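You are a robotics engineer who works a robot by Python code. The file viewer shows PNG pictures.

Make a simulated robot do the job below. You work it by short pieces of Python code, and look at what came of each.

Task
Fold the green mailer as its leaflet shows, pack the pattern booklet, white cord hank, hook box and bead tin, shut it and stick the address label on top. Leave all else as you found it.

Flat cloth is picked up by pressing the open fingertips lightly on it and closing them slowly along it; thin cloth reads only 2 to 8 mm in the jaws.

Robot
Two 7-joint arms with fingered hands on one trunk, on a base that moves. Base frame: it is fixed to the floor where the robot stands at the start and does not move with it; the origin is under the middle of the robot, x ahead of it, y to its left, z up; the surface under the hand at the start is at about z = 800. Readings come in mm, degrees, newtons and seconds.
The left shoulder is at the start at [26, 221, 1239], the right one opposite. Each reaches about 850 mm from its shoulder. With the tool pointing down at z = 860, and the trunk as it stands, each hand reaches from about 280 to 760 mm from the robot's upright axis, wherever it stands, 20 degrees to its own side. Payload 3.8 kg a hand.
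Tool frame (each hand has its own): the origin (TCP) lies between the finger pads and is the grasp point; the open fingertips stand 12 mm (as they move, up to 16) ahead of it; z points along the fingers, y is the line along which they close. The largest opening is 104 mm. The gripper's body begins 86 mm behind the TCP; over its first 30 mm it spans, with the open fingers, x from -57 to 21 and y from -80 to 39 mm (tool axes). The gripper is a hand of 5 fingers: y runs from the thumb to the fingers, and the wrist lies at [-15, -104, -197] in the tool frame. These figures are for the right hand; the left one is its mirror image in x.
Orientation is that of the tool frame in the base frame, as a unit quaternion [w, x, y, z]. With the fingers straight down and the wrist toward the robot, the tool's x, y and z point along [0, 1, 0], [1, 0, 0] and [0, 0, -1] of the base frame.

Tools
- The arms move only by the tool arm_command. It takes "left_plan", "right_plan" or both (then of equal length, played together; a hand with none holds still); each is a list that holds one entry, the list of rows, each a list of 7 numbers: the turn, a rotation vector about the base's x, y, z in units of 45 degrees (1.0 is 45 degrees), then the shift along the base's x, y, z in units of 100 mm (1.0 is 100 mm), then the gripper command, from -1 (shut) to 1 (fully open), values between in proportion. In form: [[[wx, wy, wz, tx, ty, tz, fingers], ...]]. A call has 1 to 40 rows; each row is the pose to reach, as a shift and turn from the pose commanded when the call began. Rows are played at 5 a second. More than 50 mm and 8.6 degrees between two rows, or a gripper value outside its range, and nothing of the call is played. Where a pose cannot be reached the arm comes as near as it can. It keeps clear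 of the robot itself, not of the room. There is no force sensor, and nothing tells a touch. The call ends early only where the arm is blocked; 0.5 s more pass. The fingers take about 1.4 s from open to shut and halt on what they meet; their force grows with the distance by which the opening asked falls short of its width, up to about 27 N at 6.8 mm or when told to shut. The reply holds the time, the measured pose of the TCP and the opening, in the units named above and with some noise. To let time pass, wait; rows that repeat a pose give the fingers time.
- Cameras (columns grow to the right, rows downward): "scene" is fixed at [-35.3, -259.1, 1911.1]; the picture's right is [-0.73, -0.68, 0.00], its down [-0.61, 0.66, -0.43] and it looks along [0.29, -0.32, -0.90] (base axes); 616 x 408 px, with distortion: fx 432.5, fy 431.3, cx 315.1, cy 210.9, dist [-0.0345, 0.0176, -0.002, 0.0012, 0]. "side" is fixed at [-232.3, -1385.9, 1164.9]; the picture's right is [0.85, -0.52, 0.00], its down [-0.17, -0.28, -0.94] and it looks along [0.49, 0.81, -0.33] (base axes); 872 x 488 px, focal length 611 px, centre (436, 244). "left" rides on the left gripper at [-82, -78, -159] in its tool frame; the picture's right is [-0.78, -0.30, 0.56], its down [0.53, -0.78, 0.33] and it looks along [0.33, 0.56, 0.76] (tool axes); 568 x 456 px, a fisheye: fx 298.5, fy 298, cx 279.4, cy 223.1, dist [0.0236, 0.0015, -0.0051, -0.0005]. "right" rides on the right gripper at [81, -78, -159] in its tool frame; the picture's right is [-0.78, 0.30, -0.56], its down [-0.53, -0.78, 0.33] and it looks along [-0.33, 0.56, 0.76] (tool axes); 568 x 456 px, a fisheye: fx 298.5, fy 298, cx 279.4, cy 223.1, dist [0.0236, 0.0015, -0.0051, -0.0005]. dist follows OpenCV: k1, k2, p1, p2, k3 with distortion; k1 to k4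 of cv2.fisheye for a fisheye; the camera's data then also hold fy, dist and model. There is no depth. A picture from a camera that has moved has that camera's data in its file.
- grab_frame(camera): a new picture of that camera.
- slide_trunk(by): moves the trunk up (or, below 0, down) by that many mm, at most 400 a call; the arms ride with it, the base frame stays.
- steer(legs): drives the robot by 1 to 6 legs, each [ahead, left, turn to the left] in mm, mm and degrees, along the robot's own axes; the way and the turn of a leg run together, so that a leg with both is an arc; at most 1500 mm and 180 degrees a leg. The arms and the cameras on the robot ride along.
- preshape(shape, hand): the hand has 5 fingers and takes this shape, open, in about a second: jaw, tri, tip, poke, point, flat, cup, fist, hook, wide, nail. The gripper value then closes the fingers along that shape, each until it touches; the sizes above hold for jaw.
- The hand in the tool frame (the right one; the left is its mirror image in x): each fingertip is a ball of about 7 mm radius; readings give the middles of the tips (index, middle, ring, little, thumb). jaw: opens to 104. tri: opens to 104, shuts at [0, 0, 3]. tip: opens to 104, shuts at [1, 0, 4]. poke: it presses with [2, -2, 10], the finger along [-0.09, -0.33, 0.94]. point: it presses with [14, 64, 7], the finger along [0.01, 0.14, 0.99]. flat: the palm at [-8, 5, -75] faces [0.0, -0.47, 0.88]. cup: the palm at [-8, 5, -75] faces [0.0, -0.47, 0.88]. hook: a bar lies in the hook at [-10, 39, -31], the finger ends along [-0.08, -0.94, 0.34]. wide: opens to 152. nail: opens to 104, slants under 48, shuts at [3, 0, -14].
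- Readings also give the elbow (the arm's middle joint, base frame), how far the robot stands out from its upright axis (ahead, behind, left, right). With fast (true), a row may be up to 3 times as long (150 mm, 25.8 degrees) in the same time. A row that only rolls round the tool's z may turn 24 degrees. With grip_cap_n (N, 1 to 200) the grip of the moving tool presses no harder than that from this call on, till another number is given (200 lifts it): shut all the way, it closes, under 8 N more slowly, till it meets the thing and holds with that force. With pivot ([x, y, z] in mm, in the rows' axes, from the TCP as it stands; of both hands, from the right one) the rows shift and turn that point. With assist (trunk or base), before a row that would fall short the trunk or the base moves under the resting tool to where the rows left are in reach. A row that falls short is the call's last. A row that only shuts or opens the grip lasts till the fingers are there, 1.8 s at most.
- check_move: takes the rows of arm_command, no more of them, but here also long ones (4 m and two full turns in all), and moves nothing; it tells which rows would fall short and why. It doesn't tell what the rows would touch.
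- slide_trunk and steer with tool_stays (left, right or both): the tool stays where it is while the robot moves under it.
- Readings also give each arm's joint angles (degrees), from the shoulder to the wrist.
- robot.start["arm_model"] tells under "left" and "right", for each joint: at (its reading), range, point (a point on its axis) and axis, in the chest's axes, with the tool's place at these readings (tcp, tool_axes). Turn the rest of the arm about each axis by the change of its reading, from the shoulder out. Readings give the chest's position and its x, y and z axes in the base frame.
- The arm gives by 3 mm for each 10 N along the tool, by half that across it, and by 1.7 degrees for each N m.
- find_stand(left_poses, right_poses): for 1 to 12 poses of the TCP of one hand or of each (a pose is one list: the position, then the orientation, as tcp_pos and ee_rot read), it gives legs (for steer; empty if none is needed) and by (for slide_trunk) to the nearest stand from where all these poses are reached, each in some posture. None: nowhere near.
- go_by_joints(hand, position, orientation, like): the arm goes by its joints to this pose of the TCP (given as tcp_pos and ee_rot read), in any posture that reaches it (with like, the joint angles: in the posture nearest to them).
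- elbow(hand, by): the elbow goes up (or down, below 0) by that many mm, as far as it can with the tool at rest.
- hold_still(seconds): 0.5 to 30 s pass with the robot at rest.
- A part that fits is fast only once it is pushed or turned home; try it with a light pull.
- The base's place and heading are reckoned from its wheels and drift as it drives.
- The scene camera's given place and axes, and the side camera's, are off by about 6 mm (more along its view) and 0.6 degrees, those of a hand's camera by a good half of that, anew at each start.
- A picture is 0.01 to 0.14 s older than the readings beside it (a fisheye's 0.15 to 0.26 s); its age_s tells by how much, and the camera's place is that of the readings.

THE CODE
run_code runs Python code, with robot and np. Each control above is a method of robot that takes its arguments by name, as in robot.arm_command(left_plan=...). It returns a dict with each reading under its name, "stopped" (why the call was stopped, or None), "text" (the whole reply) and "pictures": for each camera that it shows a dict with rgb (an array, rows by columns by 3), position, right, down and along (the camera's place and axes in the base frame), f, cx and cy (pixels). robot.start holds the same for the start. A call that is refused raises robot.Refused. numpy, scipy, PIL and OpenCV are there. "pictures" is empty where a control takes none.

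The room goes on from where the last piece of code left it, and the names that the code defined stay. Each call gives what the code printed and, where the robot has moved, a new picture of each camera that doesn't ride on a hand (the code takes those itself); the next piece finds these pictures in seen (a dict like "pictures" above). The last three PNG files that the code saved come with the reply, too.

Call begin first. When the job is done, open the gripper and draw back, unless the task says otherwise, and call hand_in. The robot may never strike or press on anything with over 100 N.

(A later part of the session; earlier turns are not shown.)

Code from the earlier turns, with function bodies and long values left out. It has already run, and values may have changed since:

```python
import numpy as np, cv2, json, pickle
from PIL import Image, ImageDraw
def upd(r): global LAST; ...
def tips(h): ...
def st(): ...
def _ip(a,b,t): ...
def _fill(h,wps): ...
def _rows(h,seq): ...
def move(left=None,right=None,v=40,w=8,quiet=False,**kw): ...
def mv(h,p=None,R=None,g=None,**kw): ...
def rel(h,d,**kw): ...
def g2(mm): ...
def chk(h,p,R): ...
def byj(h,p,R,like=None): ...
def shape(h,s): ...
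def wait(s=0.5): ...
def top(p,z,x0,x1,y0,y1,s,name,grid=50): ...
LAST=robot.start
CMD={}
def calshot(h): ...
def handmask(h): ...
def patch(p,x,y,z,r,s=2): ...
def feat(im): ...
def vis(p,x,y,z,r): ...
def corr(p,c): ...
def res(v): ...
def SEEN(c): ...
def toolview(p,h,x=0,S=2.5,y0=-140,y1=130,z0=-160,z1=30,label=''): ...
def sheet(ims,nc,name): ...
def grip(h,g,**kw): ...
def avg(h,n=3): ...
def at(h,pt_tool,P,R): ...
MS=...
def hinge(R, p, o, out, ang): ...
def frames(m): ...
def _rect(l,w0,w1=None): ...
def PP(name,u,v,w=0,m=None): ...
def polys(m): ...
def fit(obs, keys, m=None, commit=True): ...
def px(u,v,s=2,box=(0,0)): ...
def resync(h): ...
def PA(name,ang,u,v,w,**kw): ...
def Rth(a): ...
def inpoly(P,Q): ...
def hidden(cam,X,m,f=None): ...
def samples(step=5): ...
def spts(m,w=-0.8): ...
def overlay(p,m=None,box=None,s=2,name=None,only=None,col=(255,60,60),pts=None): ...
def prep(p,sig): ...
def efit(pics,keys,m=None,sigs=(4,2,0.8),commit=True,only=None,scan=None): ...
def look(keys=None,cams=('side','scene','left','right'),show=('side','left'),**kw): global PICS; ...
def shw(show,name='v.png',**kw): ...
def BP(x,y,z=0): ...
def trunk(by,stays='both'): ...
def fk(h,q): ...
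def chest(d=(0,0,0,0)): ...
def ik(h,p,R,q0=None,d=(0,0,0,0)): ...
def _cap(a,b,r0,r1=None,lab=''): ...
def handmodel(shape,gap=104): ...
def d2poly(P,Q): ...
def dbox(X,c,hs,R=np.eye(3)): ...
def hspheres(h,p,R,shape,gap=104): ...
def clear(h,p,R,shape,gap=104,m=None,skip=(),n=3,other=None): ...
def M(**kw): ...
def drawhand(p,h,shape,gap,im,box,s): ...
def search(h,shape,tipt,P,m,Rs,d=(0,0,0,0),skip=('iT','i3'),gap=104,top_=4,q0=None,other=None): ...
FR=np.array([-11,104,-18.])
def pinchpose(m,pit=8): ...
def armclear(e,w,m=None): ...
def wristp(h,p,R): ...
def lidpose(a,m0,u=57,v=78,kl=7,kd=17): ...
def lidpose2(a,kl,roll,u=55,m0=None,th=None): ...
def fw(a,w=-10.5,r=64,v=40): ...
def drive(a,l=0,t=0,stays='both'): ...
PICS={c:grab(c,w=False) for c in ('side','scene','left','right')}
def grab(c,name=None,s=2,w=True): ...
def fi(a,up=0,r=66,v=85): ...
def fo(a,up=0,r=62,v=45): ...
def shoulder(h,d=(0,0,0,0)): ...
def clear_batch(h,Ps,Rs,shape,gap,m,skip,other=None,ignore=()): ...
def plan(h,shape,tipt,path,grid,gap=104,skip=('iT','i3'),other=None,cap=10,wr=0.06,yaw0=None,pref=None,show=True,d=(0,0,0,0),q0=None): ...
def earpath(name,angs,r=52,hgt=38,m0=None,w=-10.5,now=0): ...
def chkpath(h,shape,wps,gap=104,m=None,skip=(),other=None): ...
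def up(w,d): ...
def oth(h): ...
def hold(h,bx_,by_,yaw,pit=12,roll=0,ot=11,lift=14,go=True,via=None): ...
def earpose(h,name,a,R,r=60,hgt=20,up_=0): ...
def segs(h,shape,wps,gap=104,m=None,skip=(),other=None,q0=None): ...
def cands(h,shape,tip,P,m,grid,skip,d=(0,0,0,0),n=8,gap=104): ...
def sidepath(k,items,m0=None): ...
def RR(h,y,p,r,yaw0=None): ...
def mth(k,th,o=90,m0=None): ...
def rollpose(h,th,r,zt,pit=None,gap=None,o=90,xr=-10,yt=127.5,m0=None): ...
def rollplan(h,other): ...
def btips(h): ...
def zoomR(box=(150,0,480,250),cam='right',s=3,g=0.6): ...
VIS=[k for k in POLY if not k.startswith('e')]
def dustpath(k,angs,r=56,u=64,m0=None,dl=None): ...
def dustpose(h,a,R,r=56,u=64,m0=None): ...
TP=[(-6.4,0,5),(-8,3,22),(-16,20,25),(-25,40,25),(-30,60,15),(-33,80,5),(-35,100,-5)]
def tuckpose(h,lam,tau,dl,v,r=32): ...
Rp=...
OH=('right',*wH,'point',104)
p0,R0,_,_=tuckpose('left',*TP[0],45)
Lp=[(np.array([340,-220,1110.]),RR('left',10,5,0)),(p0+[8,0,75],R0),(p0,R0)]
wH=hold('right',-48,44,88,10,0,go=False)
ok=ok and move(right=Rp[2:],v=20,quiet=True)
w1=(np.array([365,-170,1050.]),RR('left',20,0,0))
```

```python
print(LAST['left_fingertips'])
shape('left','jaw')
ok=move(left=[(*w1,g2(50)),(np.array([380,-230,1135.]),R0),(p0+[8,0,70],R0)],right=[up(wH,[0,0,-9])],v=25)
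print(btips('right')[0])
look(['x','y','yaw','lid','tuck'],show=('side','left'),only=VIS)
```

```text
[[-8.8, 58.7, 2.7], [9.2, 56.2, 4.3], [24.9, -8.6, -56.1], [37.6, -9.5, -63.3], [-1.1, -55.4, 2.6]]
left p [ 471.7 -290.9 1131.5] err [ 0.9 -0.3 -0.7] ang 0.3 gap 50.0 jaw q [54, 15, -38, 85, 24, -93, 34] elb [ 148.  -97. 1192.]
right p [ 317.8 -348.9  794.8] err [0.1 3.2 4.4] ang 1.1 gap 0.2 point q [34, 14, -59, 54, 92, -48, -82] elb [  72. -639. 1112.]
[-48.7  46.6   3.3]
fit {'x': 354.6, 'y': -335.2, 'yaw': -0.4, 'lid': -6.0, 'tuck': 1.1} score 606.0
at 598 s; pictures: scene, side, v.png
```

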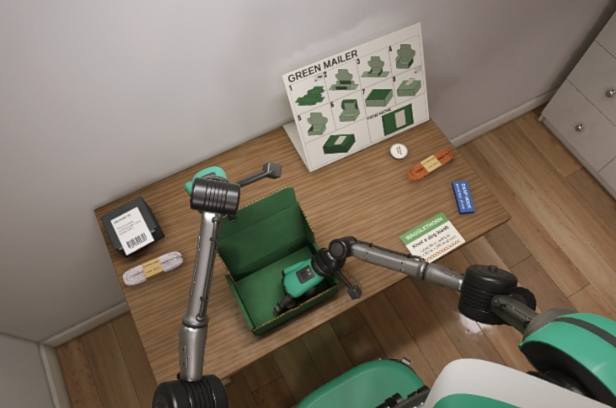

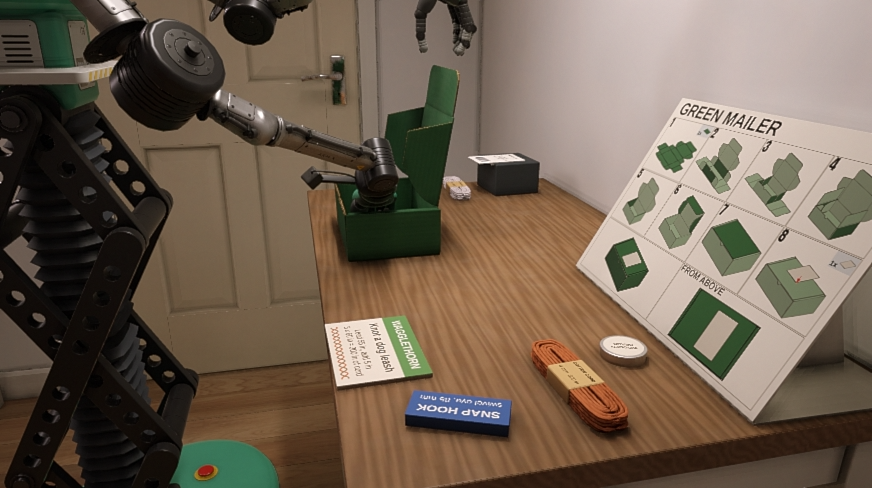

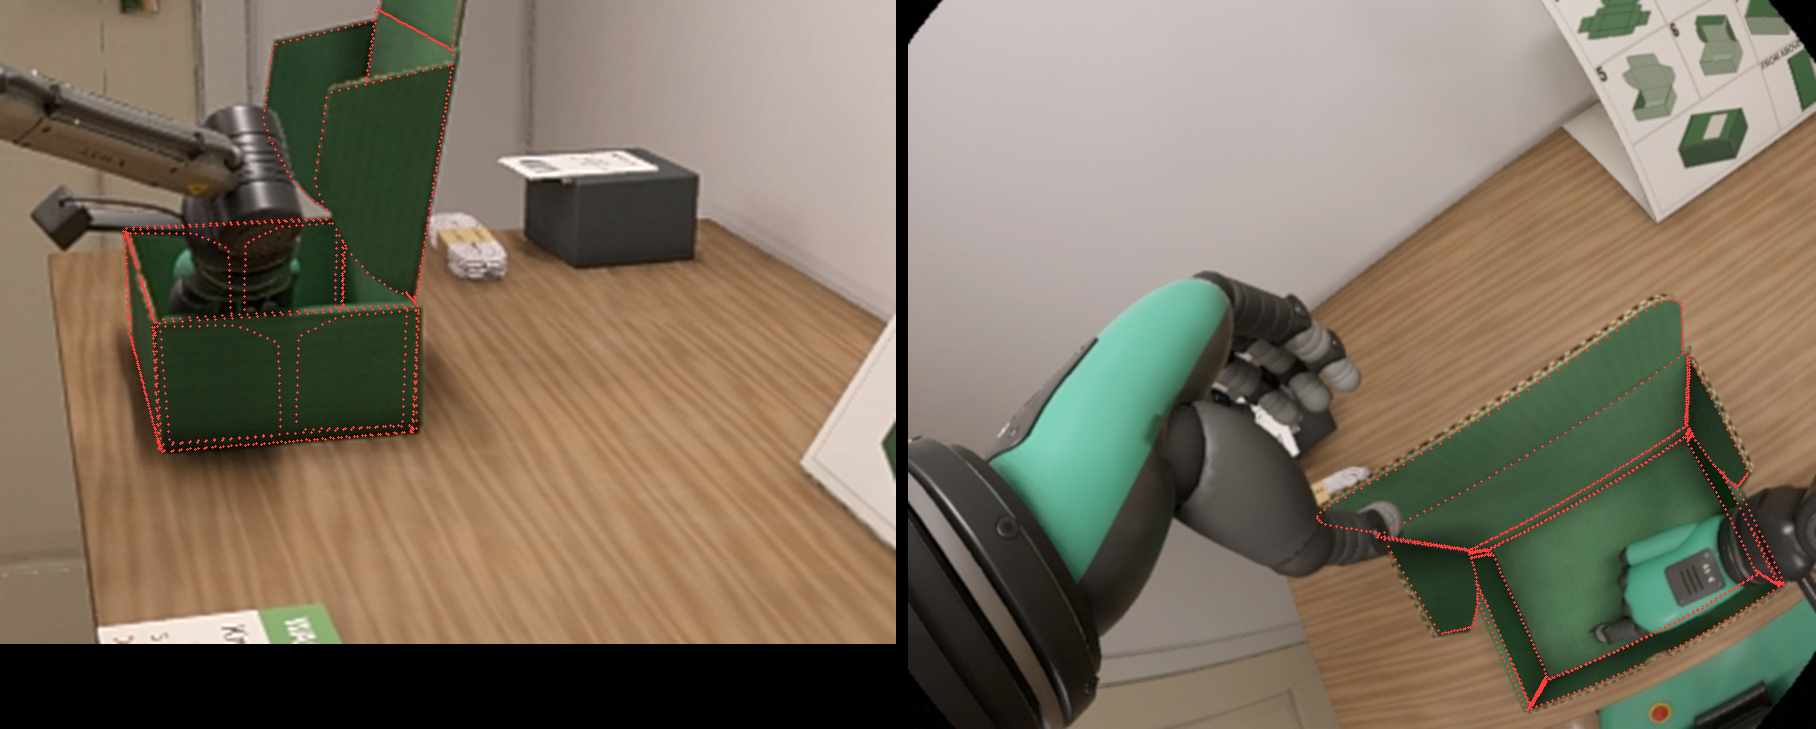

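```python
def tpath(h,a,b,v,n=4): return [tuckpose(h,*(np.array(a)+(np.array(b)-np.array(a))*t),v)[:2] for t in np.linspace(0,1,n+1)[1:]]
p0,R0,_,_=tuckpose('left',*TP[0],45)
ok=move(left=[(p0,R0)],v=20,quiet=True)
grip('left',-1,grip_cap_n=7); st()
ok=ok and move(left=tpath('left',TP[0],TP[1],45)+tpath('left',TP[1],TP[2],45)+tpath('left',TP[2],TP[3],45),v=6,w=3); MS.update(lid=-25,tuck=40)
def shw(show,name='v.png',**kw):
    ims=[]
    for c in show:
        if c=='side': ims.append(overlay(PICS[c],box=(290,40,610,290),s=2.8,**kw))
        elif c=='scene': ims.append(overlay(PICS[c],box=(140,130,430,380),s=3,**kw))
        else: ims.append(overlay(PICS[c],s=1.6,**kw))
    sheet(ims,min(2,len(ims)),name)
look(['x','y','yaw','lid','tuck'],show=('side','left'),only=VIS,scan={'lid':range(-40,-5,2),'tuck':range(10,70,3)})
```

```text
left p [ 464.9 -288.9 1060.5] err [ 1.9  2.1 -1.7] ang 0.4 gap 0.0 jaw q [46, 17, -40, 86, 21, -86, 36] elb [ 122.  -89. 1161.]
right p [ 317.2 -346.8  795.6] err [-0.5  5.4  5.2] ang 1.1 gap 0.0 point q [34, 14, -59, 54, 92, -48, -82] elb [  72. -639. 1112.]
left p [ 496.2 -289.4 1048.7] err [1.2 1.8 2.6] ang 0.6 gap 0.0 jaw q [28, 24, -45, 96, -24, -50, 62] elb [  47.  -54. 1111.]
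right p [ 316.9 -346.5  795.5] err [-0.8  5.6  5.1] ang 1.1 gap 95.8 point q [34, 14, -59, 54, 91, -48, -82] elb [  72. -639. 1112.]
fit {'x': 356.7, 'y': -334.4, 'yaw': -0.6, 'lid': -25.7, 'tuck': 46.0} score 521.7
at 606 s; pictures: scene, side, v.png
```

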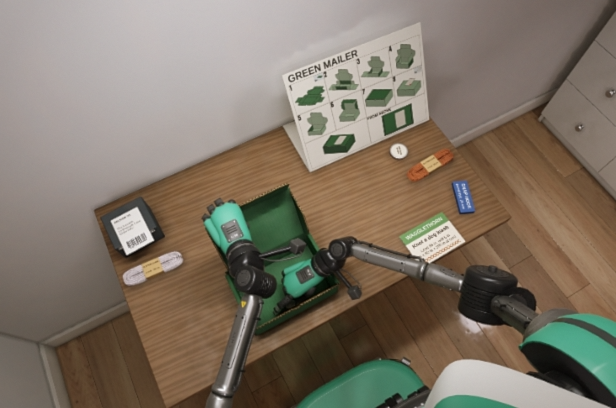

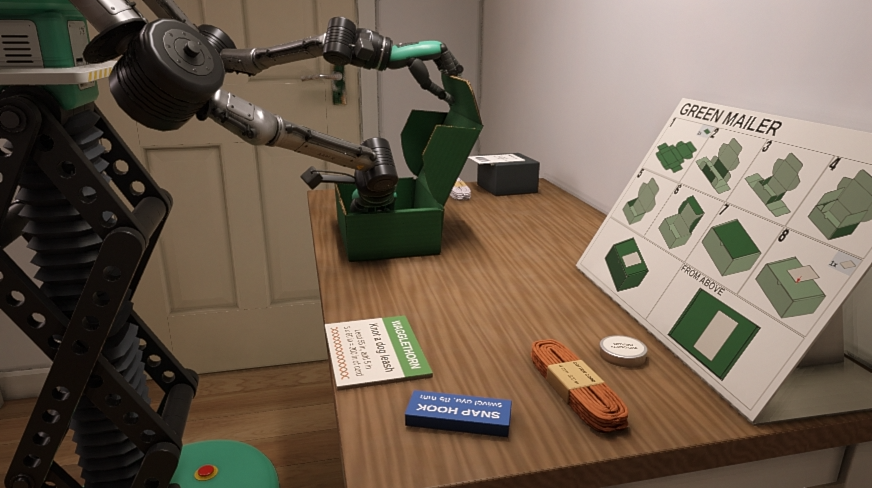

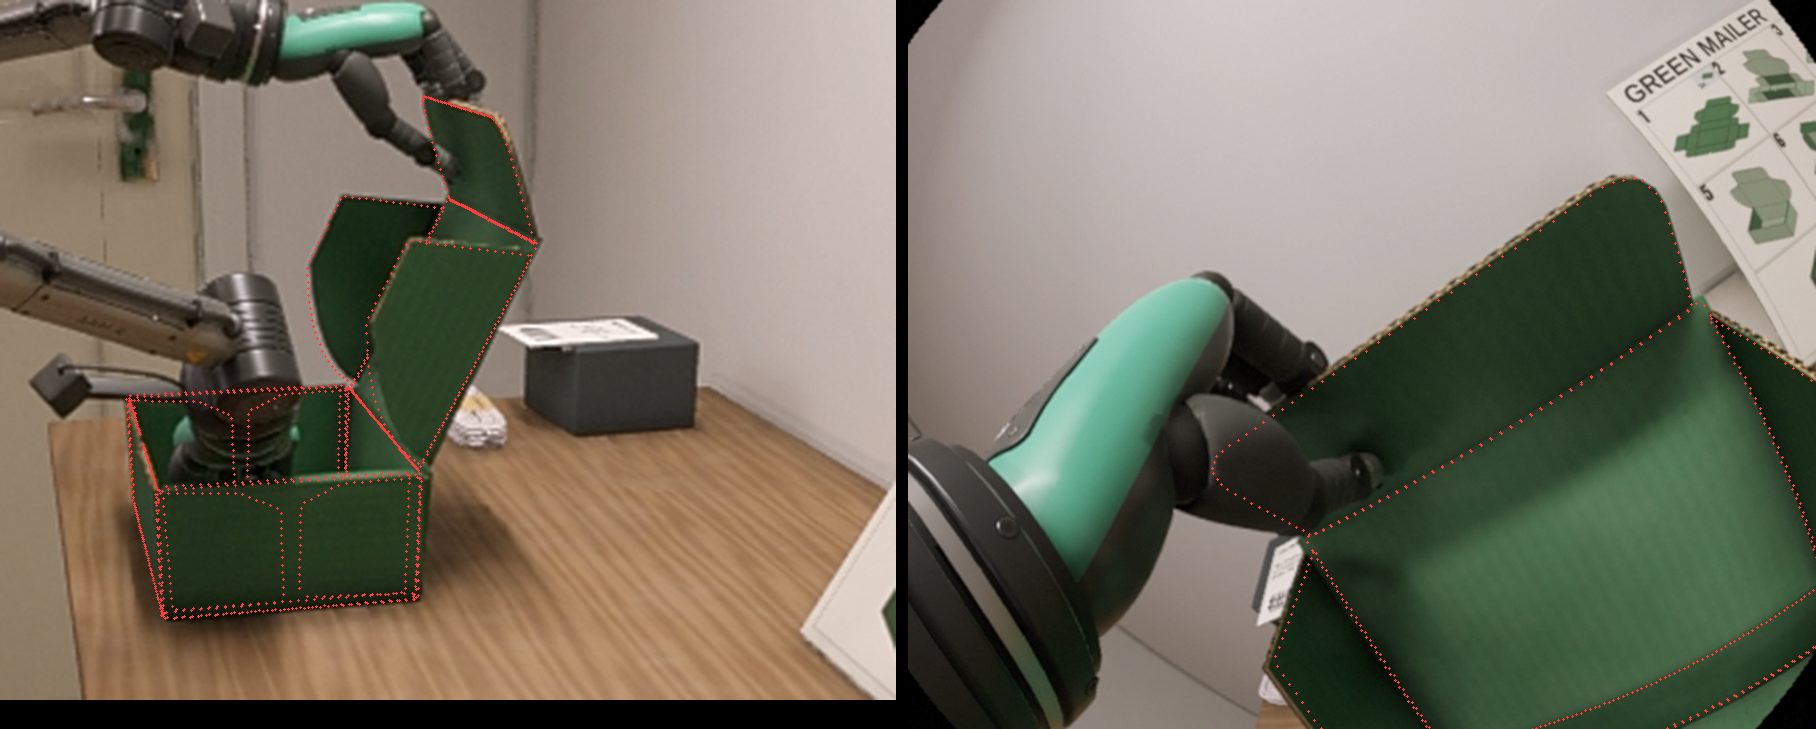

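```python
MS.update(x=355.5)
TP[4]=(-30,60,18); TP[5]=(-33,80,12); TP[6]=(-35,98,6)
ok=move(left=tpath('left',TP[3],TP[4],45)+tpath('left',TP[4],TP[5],45),v=6,w=3); MS.update(lid=-33,tuck=80)
look(['x','y','yaw','lid','tuck'],show=('side','left'),only=VIS,scan={'lid':range(-45,-20,2),'tuck':range(60,100,3)})
print(clear('left',*tuckpose('left',*TP[6],45)[:2],'jaw',3,M(lid=-35,tuck=98),('iT','mT','rT','tT'),5,oth('left')))
```

```text
left p [ 499.9 -289.3 1029.2] err [2.2 1.6 3.2] ang 0.6 gap 0.0 jaw q [20, 20, -43, 87, -70, -38, 96] elb [  17.  -75. 1082.]
right p [ 317.  -346.8  795.4] err [-0.7  5.3  5. ] ang 1.1 gap 95.8 point q [34, 14, -59, 54, 91, -48, -82] elb [  72. -639. 1112.]
fit {'x': 356.3, 'y': -334.5, 'yaw': -0.6, 'lid': -33.4, 'tuck': 78.8} score 479.2
[(1.2, 'tuck', 'lT'), (22.8, 'dL', 'lT'), (26.2, 'lid', 't3'), (40.4, 'o:flange', 'cam'), (69.5, 'F', 'wrist')]
at 608 s; pictures: scene, side, v.png
```

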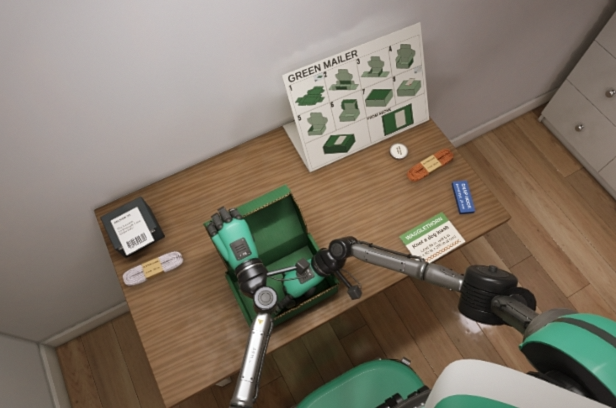

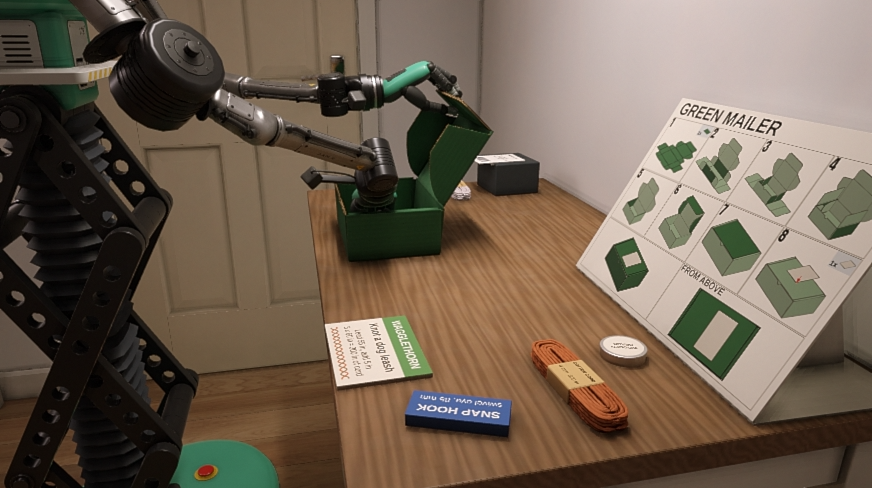

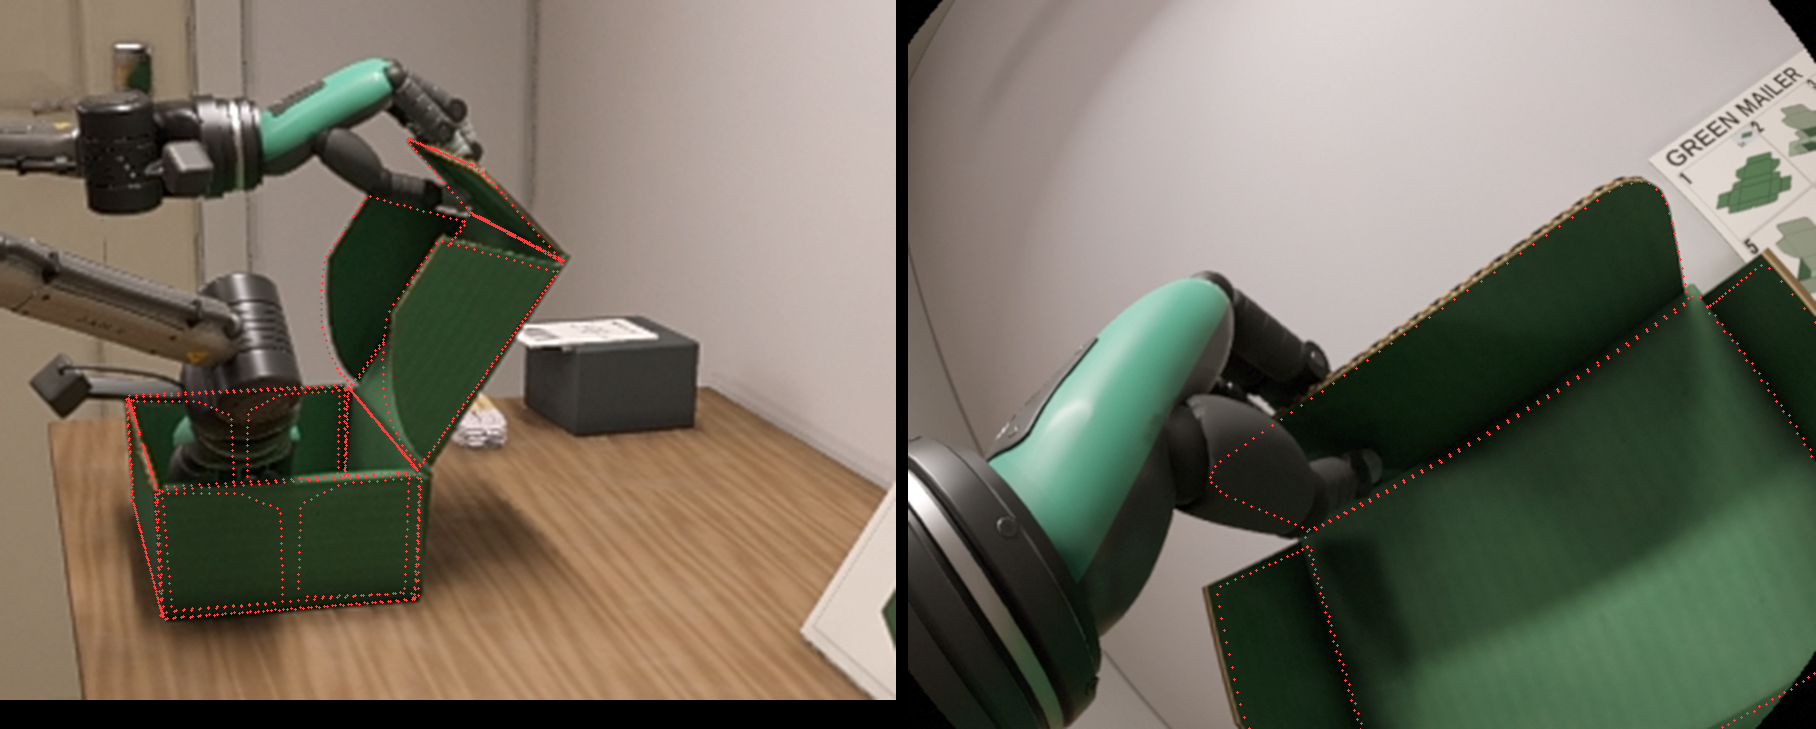

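```python
ok=move(left=tpath('left',TP[5],TP[6],45),v=6,w=3); MS.update(lid=-35,tuck=96)
look(['lid','tuck'],cams=('side','left'),show=('side',),only=VIS); im1=Image.open('v.png').copy()
TN=(-24,62,0)
ok=move(left=tpath('left',TP[6],TN,45,6),v=6,w=3,quiet=True)
grip('left',g2(60),grip_cap_n=200); MS.update(lid=-22,tuck=60)
look(['x','y','yaw','lid','tuck'],show=('side',),only=VIS,scan={'lid':range(-35,-5,2),'tuck':range(40,80,3)}); sheet([im1,Image.open('v.png').copy()],2,'v.png')
p,R=CMD['left']; segs('left','jaw',[(p-R[:,2]*65,R)],gap=60)
```

```text
left p [ 499.4 -288.7 1017.7] err [2.3 2.2 2.3] ang 0.7 gap 0.6 jaw q [22, 19, -49, 77, -93, -46, 120] elb [  24.  -83. 1086.]
right p [ 317.1 -347.3  795.7] err [-0.5  4.8  5.3] ang 1.2 gap 0.2 point q [34, 14, -59, 54, 92, -48, -82] elb [  72. -639. 1112.]
fit {'lid': -35.2, 'tuck': 98.4} score 190.6
fit {'x': 354.7, 'y': -334.2, 'yaw': -0.3, 'lid': -22.4, 'tuck': 66.7} score 511.0
  [445, -290, 1095] (12.6, 'tuck', 't2') [23, 26, -41, 113, -18, -61, 54] e0 (206.2, 'tuck')
at 615 s; pictures: scene, side, v.png
```

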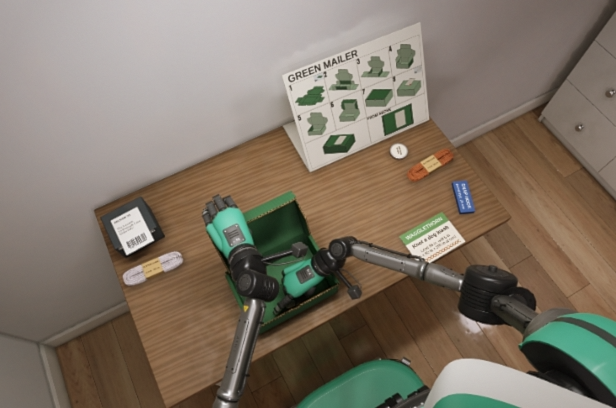

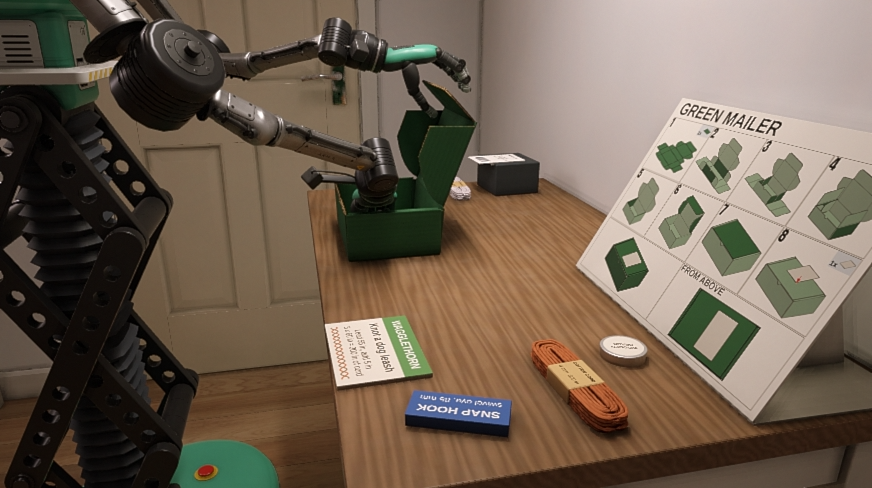

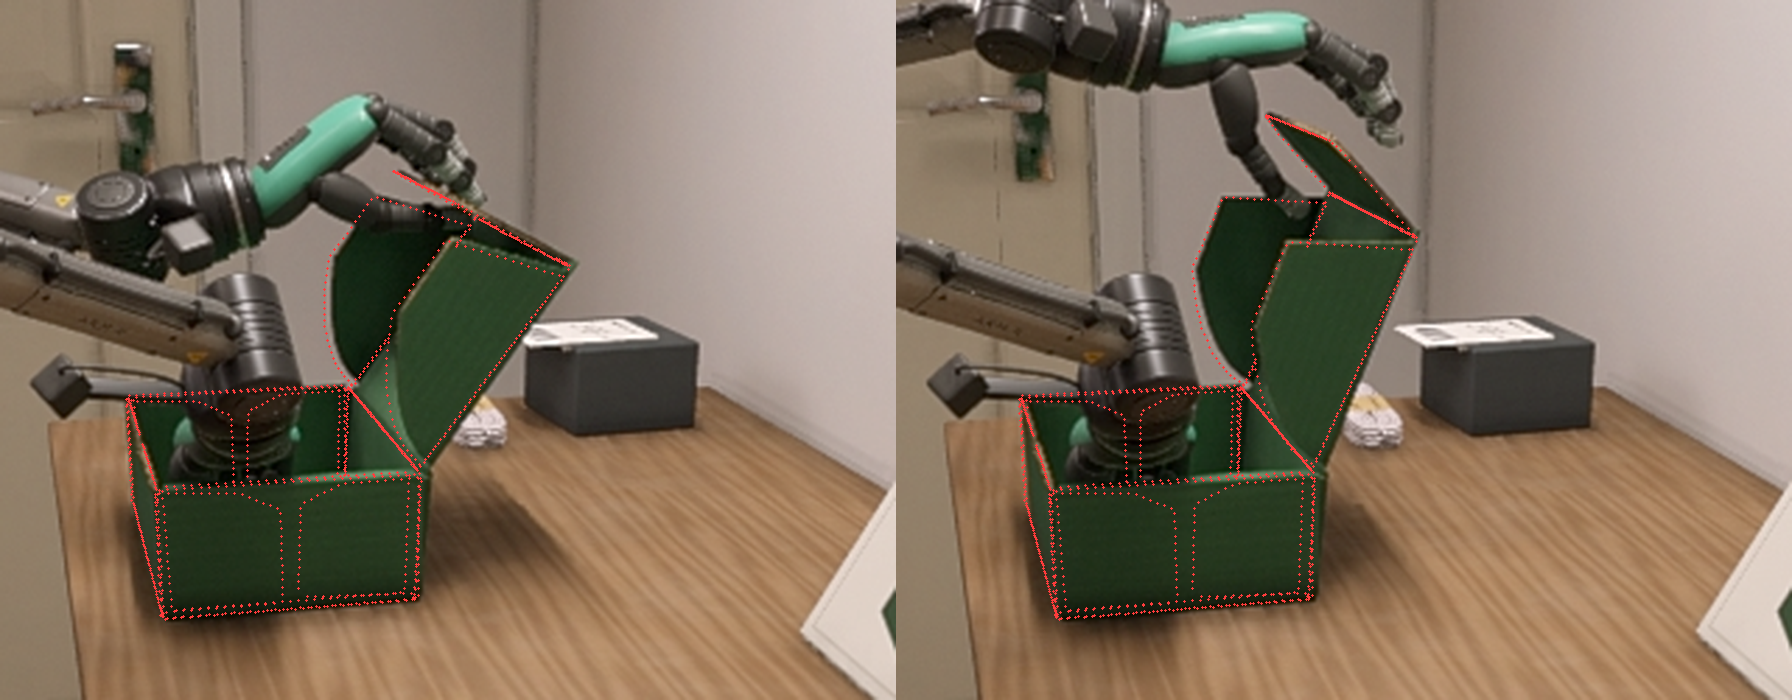

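```python
p,R=CMD['left']
Lp=[(p-R[:,2]*70,R),(np.array([400,-190,1090.]),RR('left',15,15,0)),(np.array([380,-90,1000.]),RR('left',15,10,0))]
Rp=[up(CMD['right'],[0,0,25]),up(CMD['right'],[-25,-10,115]),(np.array([290,-560,940.]),RR('right',50,10,0)),(np.array([300,-700,930.]),RR('right',10,10,0))]
segs('left','jaw',Lp,gap=60); segs('right','point',Rp,other=('left',*Lp[-1],'jaw',60))
```

```text
[442, -290, 1099] (12.6, 'tuck', 't2') [23, 26, -41, 114, -18, -62, 53] e0 (210.8, 'tuck')
  [400, -190, 1090] (26.4, 'tuck', 'iT') [22, 48, -26, 119, 33, -62, 28] e0 (256.3, 'tuck')
  [380, -90, 1000] (41.3, 'tuck', 'iT') [9, 61, -22, 110, 45, -44, 19] e0 (270.8, 'tuck')
  [318, -352, 815] (-0.7, 'base', 'iT') [35, 17, -60, 61, 89, -48, -76] e0 (59.8, 'dR')
  [293, -362, 905] (2.6, 'F', 't2') [35, 30, -60, 87, 82, -52, -56] e0 (117.5, 'dR')
  [290, -560, 940] (30.1, 'F', 'iT') [8, 61, -35, 112, 71, -35, -24] e0 (282.4, 'booklet')
  [300, -700, 930] (85.0, 'oR', 'iT') [-22, 50, 0, 115, 35, -38, 13] e0 (277.9, 'booklet')
at 615 s; pictures: none, as the robot has not moved
```

```python
Rp[1]=up(CMD['right'],[-5,-5,115]); segs('right','point',Rp[:3],other=('left',*Lp[-1],'jaw',60))
ok=move(left=Lp,v=30,quiet=True)
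ok=ok and move(right=Rp,v=30)
trunk(-130)
look(['x','y','yaw','lid','tuck','dL','dR'],show=('side','scene'),only=VIS)
top(PICS['right'],804,180,620,-980,-620,2,'a.png'); top(PICS['side'],804,180,620,-980,-620,2,'b.png')
```

```text
[318, -352, 815] (-0.7, 'base', 'iT') [35, 17, -60, 61, 89, -48, -76] e0 (59.8, 'dR')
  [313, -357, 905] (10.6, 'F', 't2') [38, 27, -60, 82, 84, -53, -58] e0 (99.9, 'dR')
  [290, -560, 940] (37.0, 'F', 'iT') [7, 60, -34, 112, 70, -36, -24] e0 (282.4, 'booklet')
left p [383.7 -88.3 999.4] err [ 3.7  1.7 -0.6] ang 0.3 gap 58.3 jaw q [13, 64, -27, 109, 45, -42, 22] elb [ -42.  102. 1208.]
right p [ 298.3 -696.9  931.5] err [-1.7  3.1  1.5] ang 0.3 gap 95.6 point q [-13, 73, -21, 115, 22, -28, 49] elb [-102. -873. 1246.]
None [-283.0, 173.0] []
left p [ 382.8  -88.3 1000.2] err [2.8 1.7 0.2] ang 0.3 gap 58.3 jaw q [21, 77, -17, 122, 60, -53, 26] elb [ -28.  129. 1146.]
right p [ 298.2 -696.8  931.8] err [-1.8  3.2  1.8] ang 0.4 gap 95.6 point q [0, 115, -27, 133, 16, -22, 90] elb [ -46. -868. 1321.]
fit {'x': 357.5, 'y': -335.3, 'yaw': -0.4, 'lid': -21.4, 'tuck': 68.1, 'dL': 93.8, 'dR': 92.4} score 619.9
at 626 s; pictures: scene, side, v.png, a.png, b.png
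```

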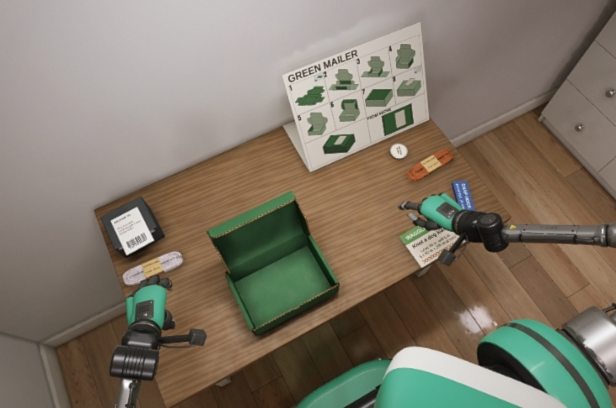

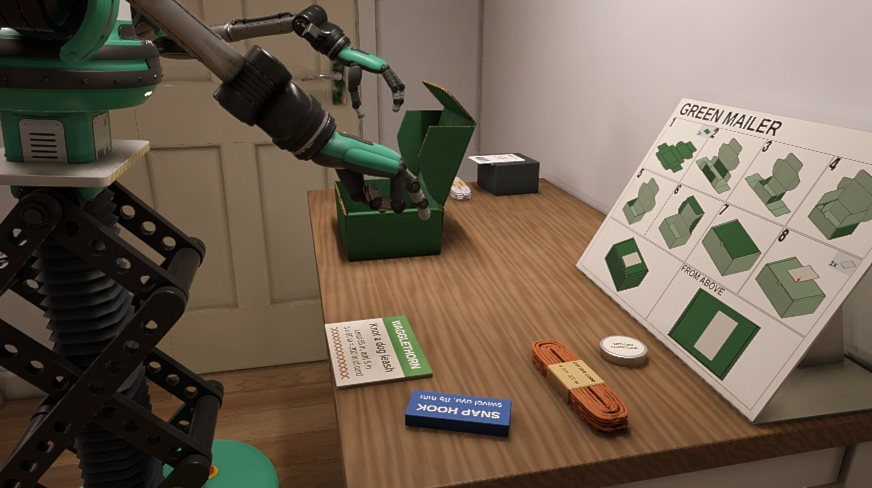

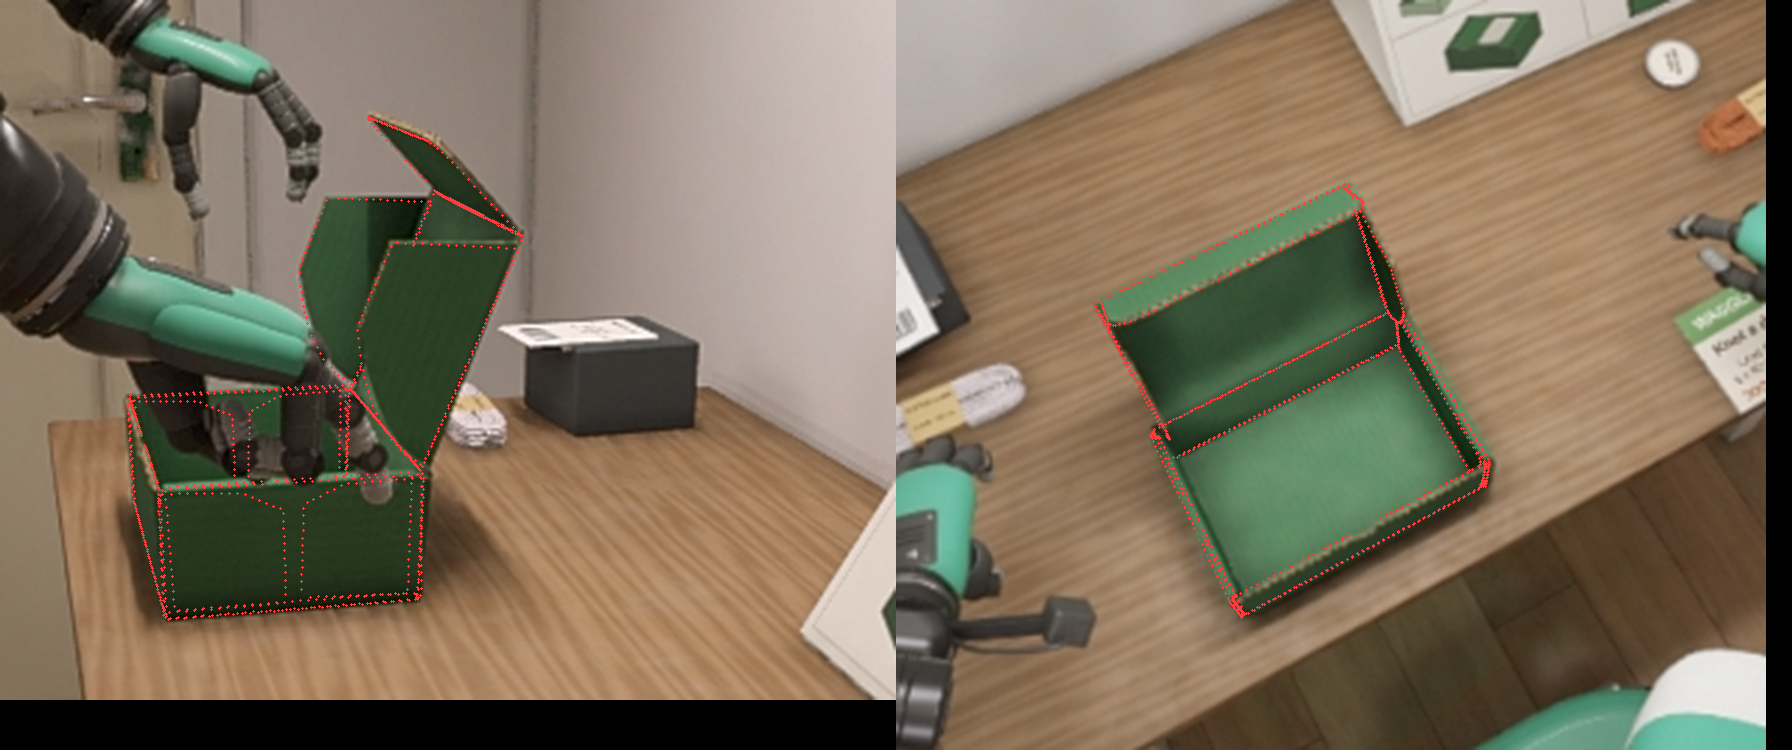

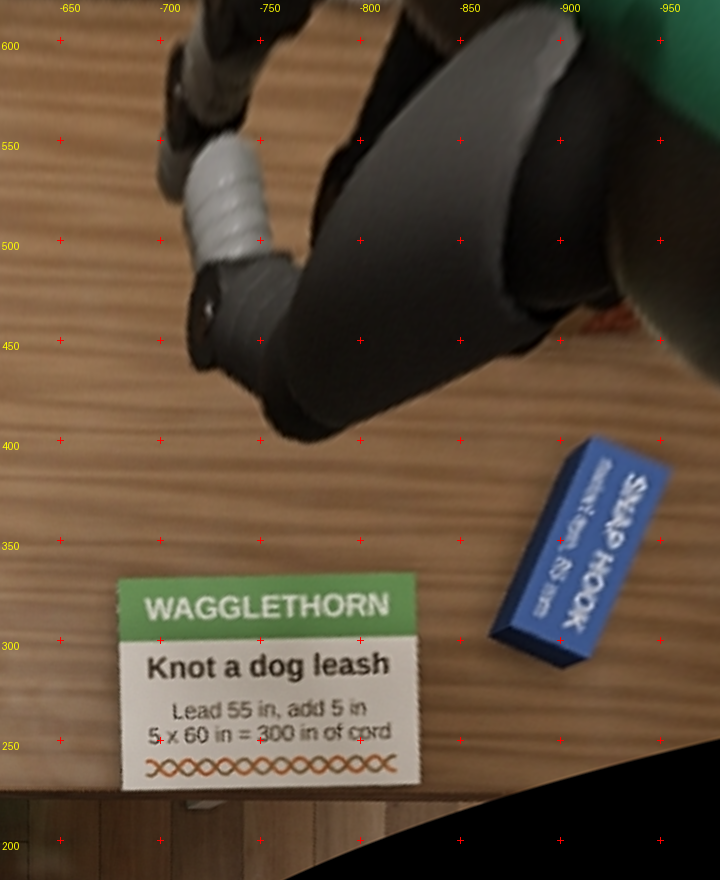

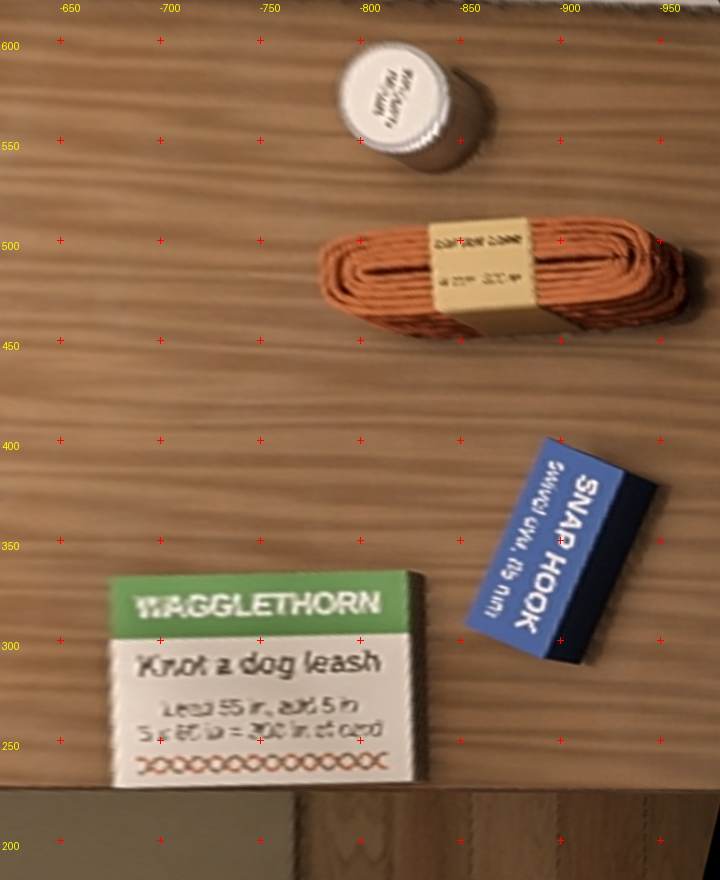

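```python
shape('right','flat')
RF=RR('right',25,12,0,0); Pb=np.array([306,-750,811.])
w=(at('right',FR,Pb,RF),RF)
print(ik('right',*up(w,[0,0,60]),[-20,25,10,120,60,-50,-20])[:2])
r=upd(robot.elbow(hand='right',by=-280)); print(r['stopped']); st()
segs('right','flat',[up(w,[0,0,60]),w,up(w,[-35,0,0])])
```

```text
(array([-33.88883967,  27.02601882,  37.79024925, 117.28202   ,
        77.22316666, -59.20164861, -50.29491954]), 0.0026731462432261783)
None
left p [ 384.5  -88.5 1004.4] err [4.5 1.5 4.4] ang 0.3 gap 58.3 jaw q [21, 77, -17, 122, 61, -53, 26] elb [ -25.  131. 1146.]
right p [ 300.1 -696.5  934.2] err [0.1 3.5 4.2] ang 0.5 gap 0.1 flat q [104, 102, -118, 134, 45, -37, 42] elb [-113. -889. 1187.]
  [213, -781, 832] (59.7, 'booklet', 'iT') [114, 124, -139, 118, 102, -26, -50] e0 (213.9, 'booklet')
  [213, -781, 772] (-0.3, 'booklet', 'iT') [103, 107, -145, 110, 162, -9, -103] e0 (168.3, 'booklet')
  [178, -781, 772] (-0.3, 'booklet', 'iT') [99, 113, -143, 113, 159, -11, -105] e0 (193.8, 'booklet')
at 630 s; pictures: scene, side
```

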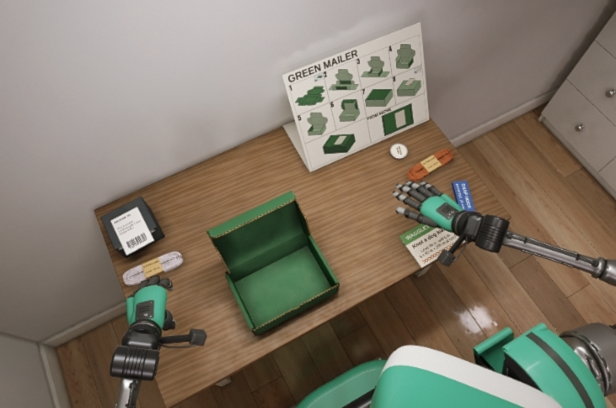

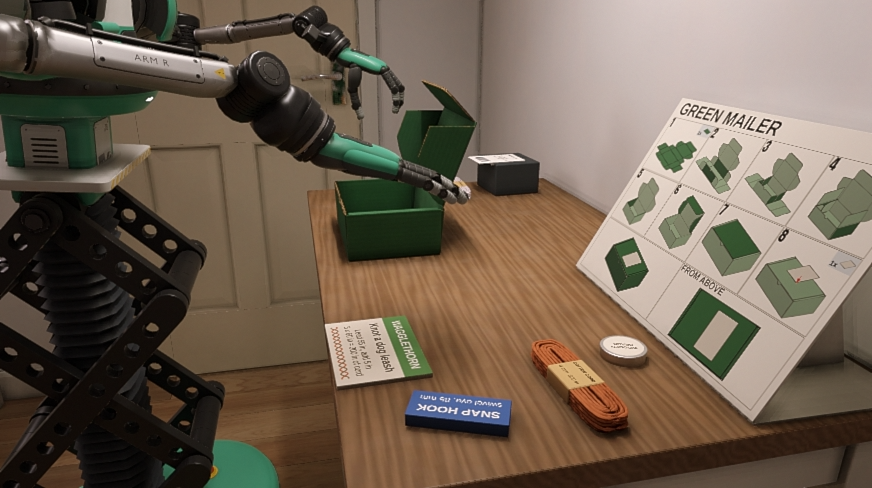

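```python
move(right=[(np.array([290,-790,960.]),RF)],quiet=True)
wt=(np.array([250,-800,925.]),RF); q,e,_=ik('right',*wt,[-20,25,20,120,70,-70,-30]); print(q.round(),e)
byj('right',*wt,like=q)
segs('right','flat',[up(w,[0,0,60]),w,up(w,[-35,0,0])])
```

```text
[-20.  32.  45. 120.  75. -76. -38.] 0.000868429166354412
left p [ 383.7  -88.  1000.2] err [3.7 2.  0.2] ang 0.3 gap 58.3 jaw q [22, 78, -17, 123, 62, -53, 26] elb [ -26.  131. 1146.]
right p [ 248.7 -800.4  923.1] err [-1.3 -0.4 -1.9] ang 0.3 gap 0.1 flat q [-20, 32, 45, 120, 76, -76, -38] elb [-160. -767.  979.]
  [213, -781, 832] (59.7, 'booklet', 'iT') [-28, 21, 41, 119, 73, -67, -51] e0 (213.9, 'booklet')
  [213, -781, 772] (-0.3, 'booklet', 'iT') [-27, 18, 36, 110, 72, -62, -60] e0 (168.0, 'booklet')
  [178, -781, 772] (-0.3, 'booklet', 'iT') [-32, 15, 40, 114, 75, -63, -63] e0 (193.8, 'booklet')
at 636 s; pictures: scene, side
```

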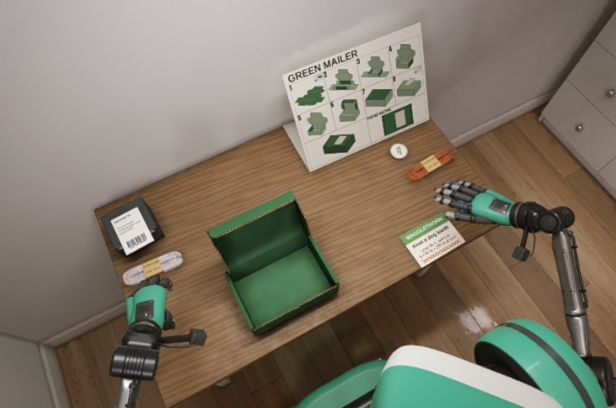

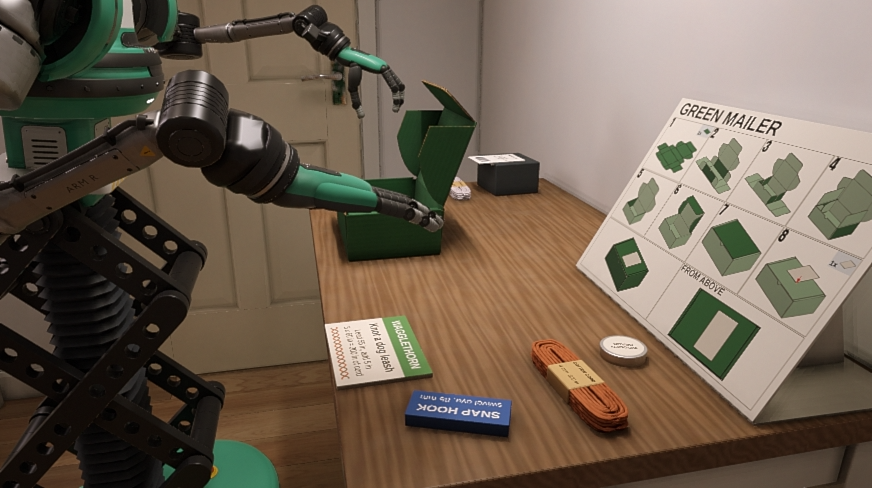

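```python
ok=move(right=[up(w,[0,0,60]),up(w,[0,0,12])],v=25,quiet=True)
ok=ok and move(right=[up(w,[0,0,-9])],v=7,quiet=True); print(tips('right').round(1)[:3].tolist())
ok=ok and move(right=[up(w,[-30,0,-9])],v=5,quiet=True); print(tips('right').round(1)[:3].tolist())
ok=ok and move(right=[up(w,[-30,0,10]),up(w,[-30,0,70])],v=15)
pr=grab('right'); ps=grab('side')
top(pr,804,150,420,-900,-620,2.5,'a.png'); top(ps,804,150,420,-900,-620,2.5,'b.png')
```

```text
[[287.3, -734.1, 810.8], [307.0, -748.5, 812.5], [306.7, -772.5, 812.7]]
[[259.7, -733.5, 810.2], [279.8, -749.7, 810.0], [278.8, -773.0, 812.0]]
left p [ 383.6  -88.  1000.3] err [3.6 2.  0.3] ang 0.3 gap 58.3 jaw q [22, 78, -17, 123, 62, -53, 26] elb [ -26.  131. 1146.]
right p [ 181.8 -782.4  843.8] err [-0.8 -1.   2. ] ang 0.2 gap 96.3 flat q [-33, 18, 45, 123, 76, -69, -53] elb [-233. -710.  975.]
at 643 s; pictures: scene, side, a.png, b.png
```

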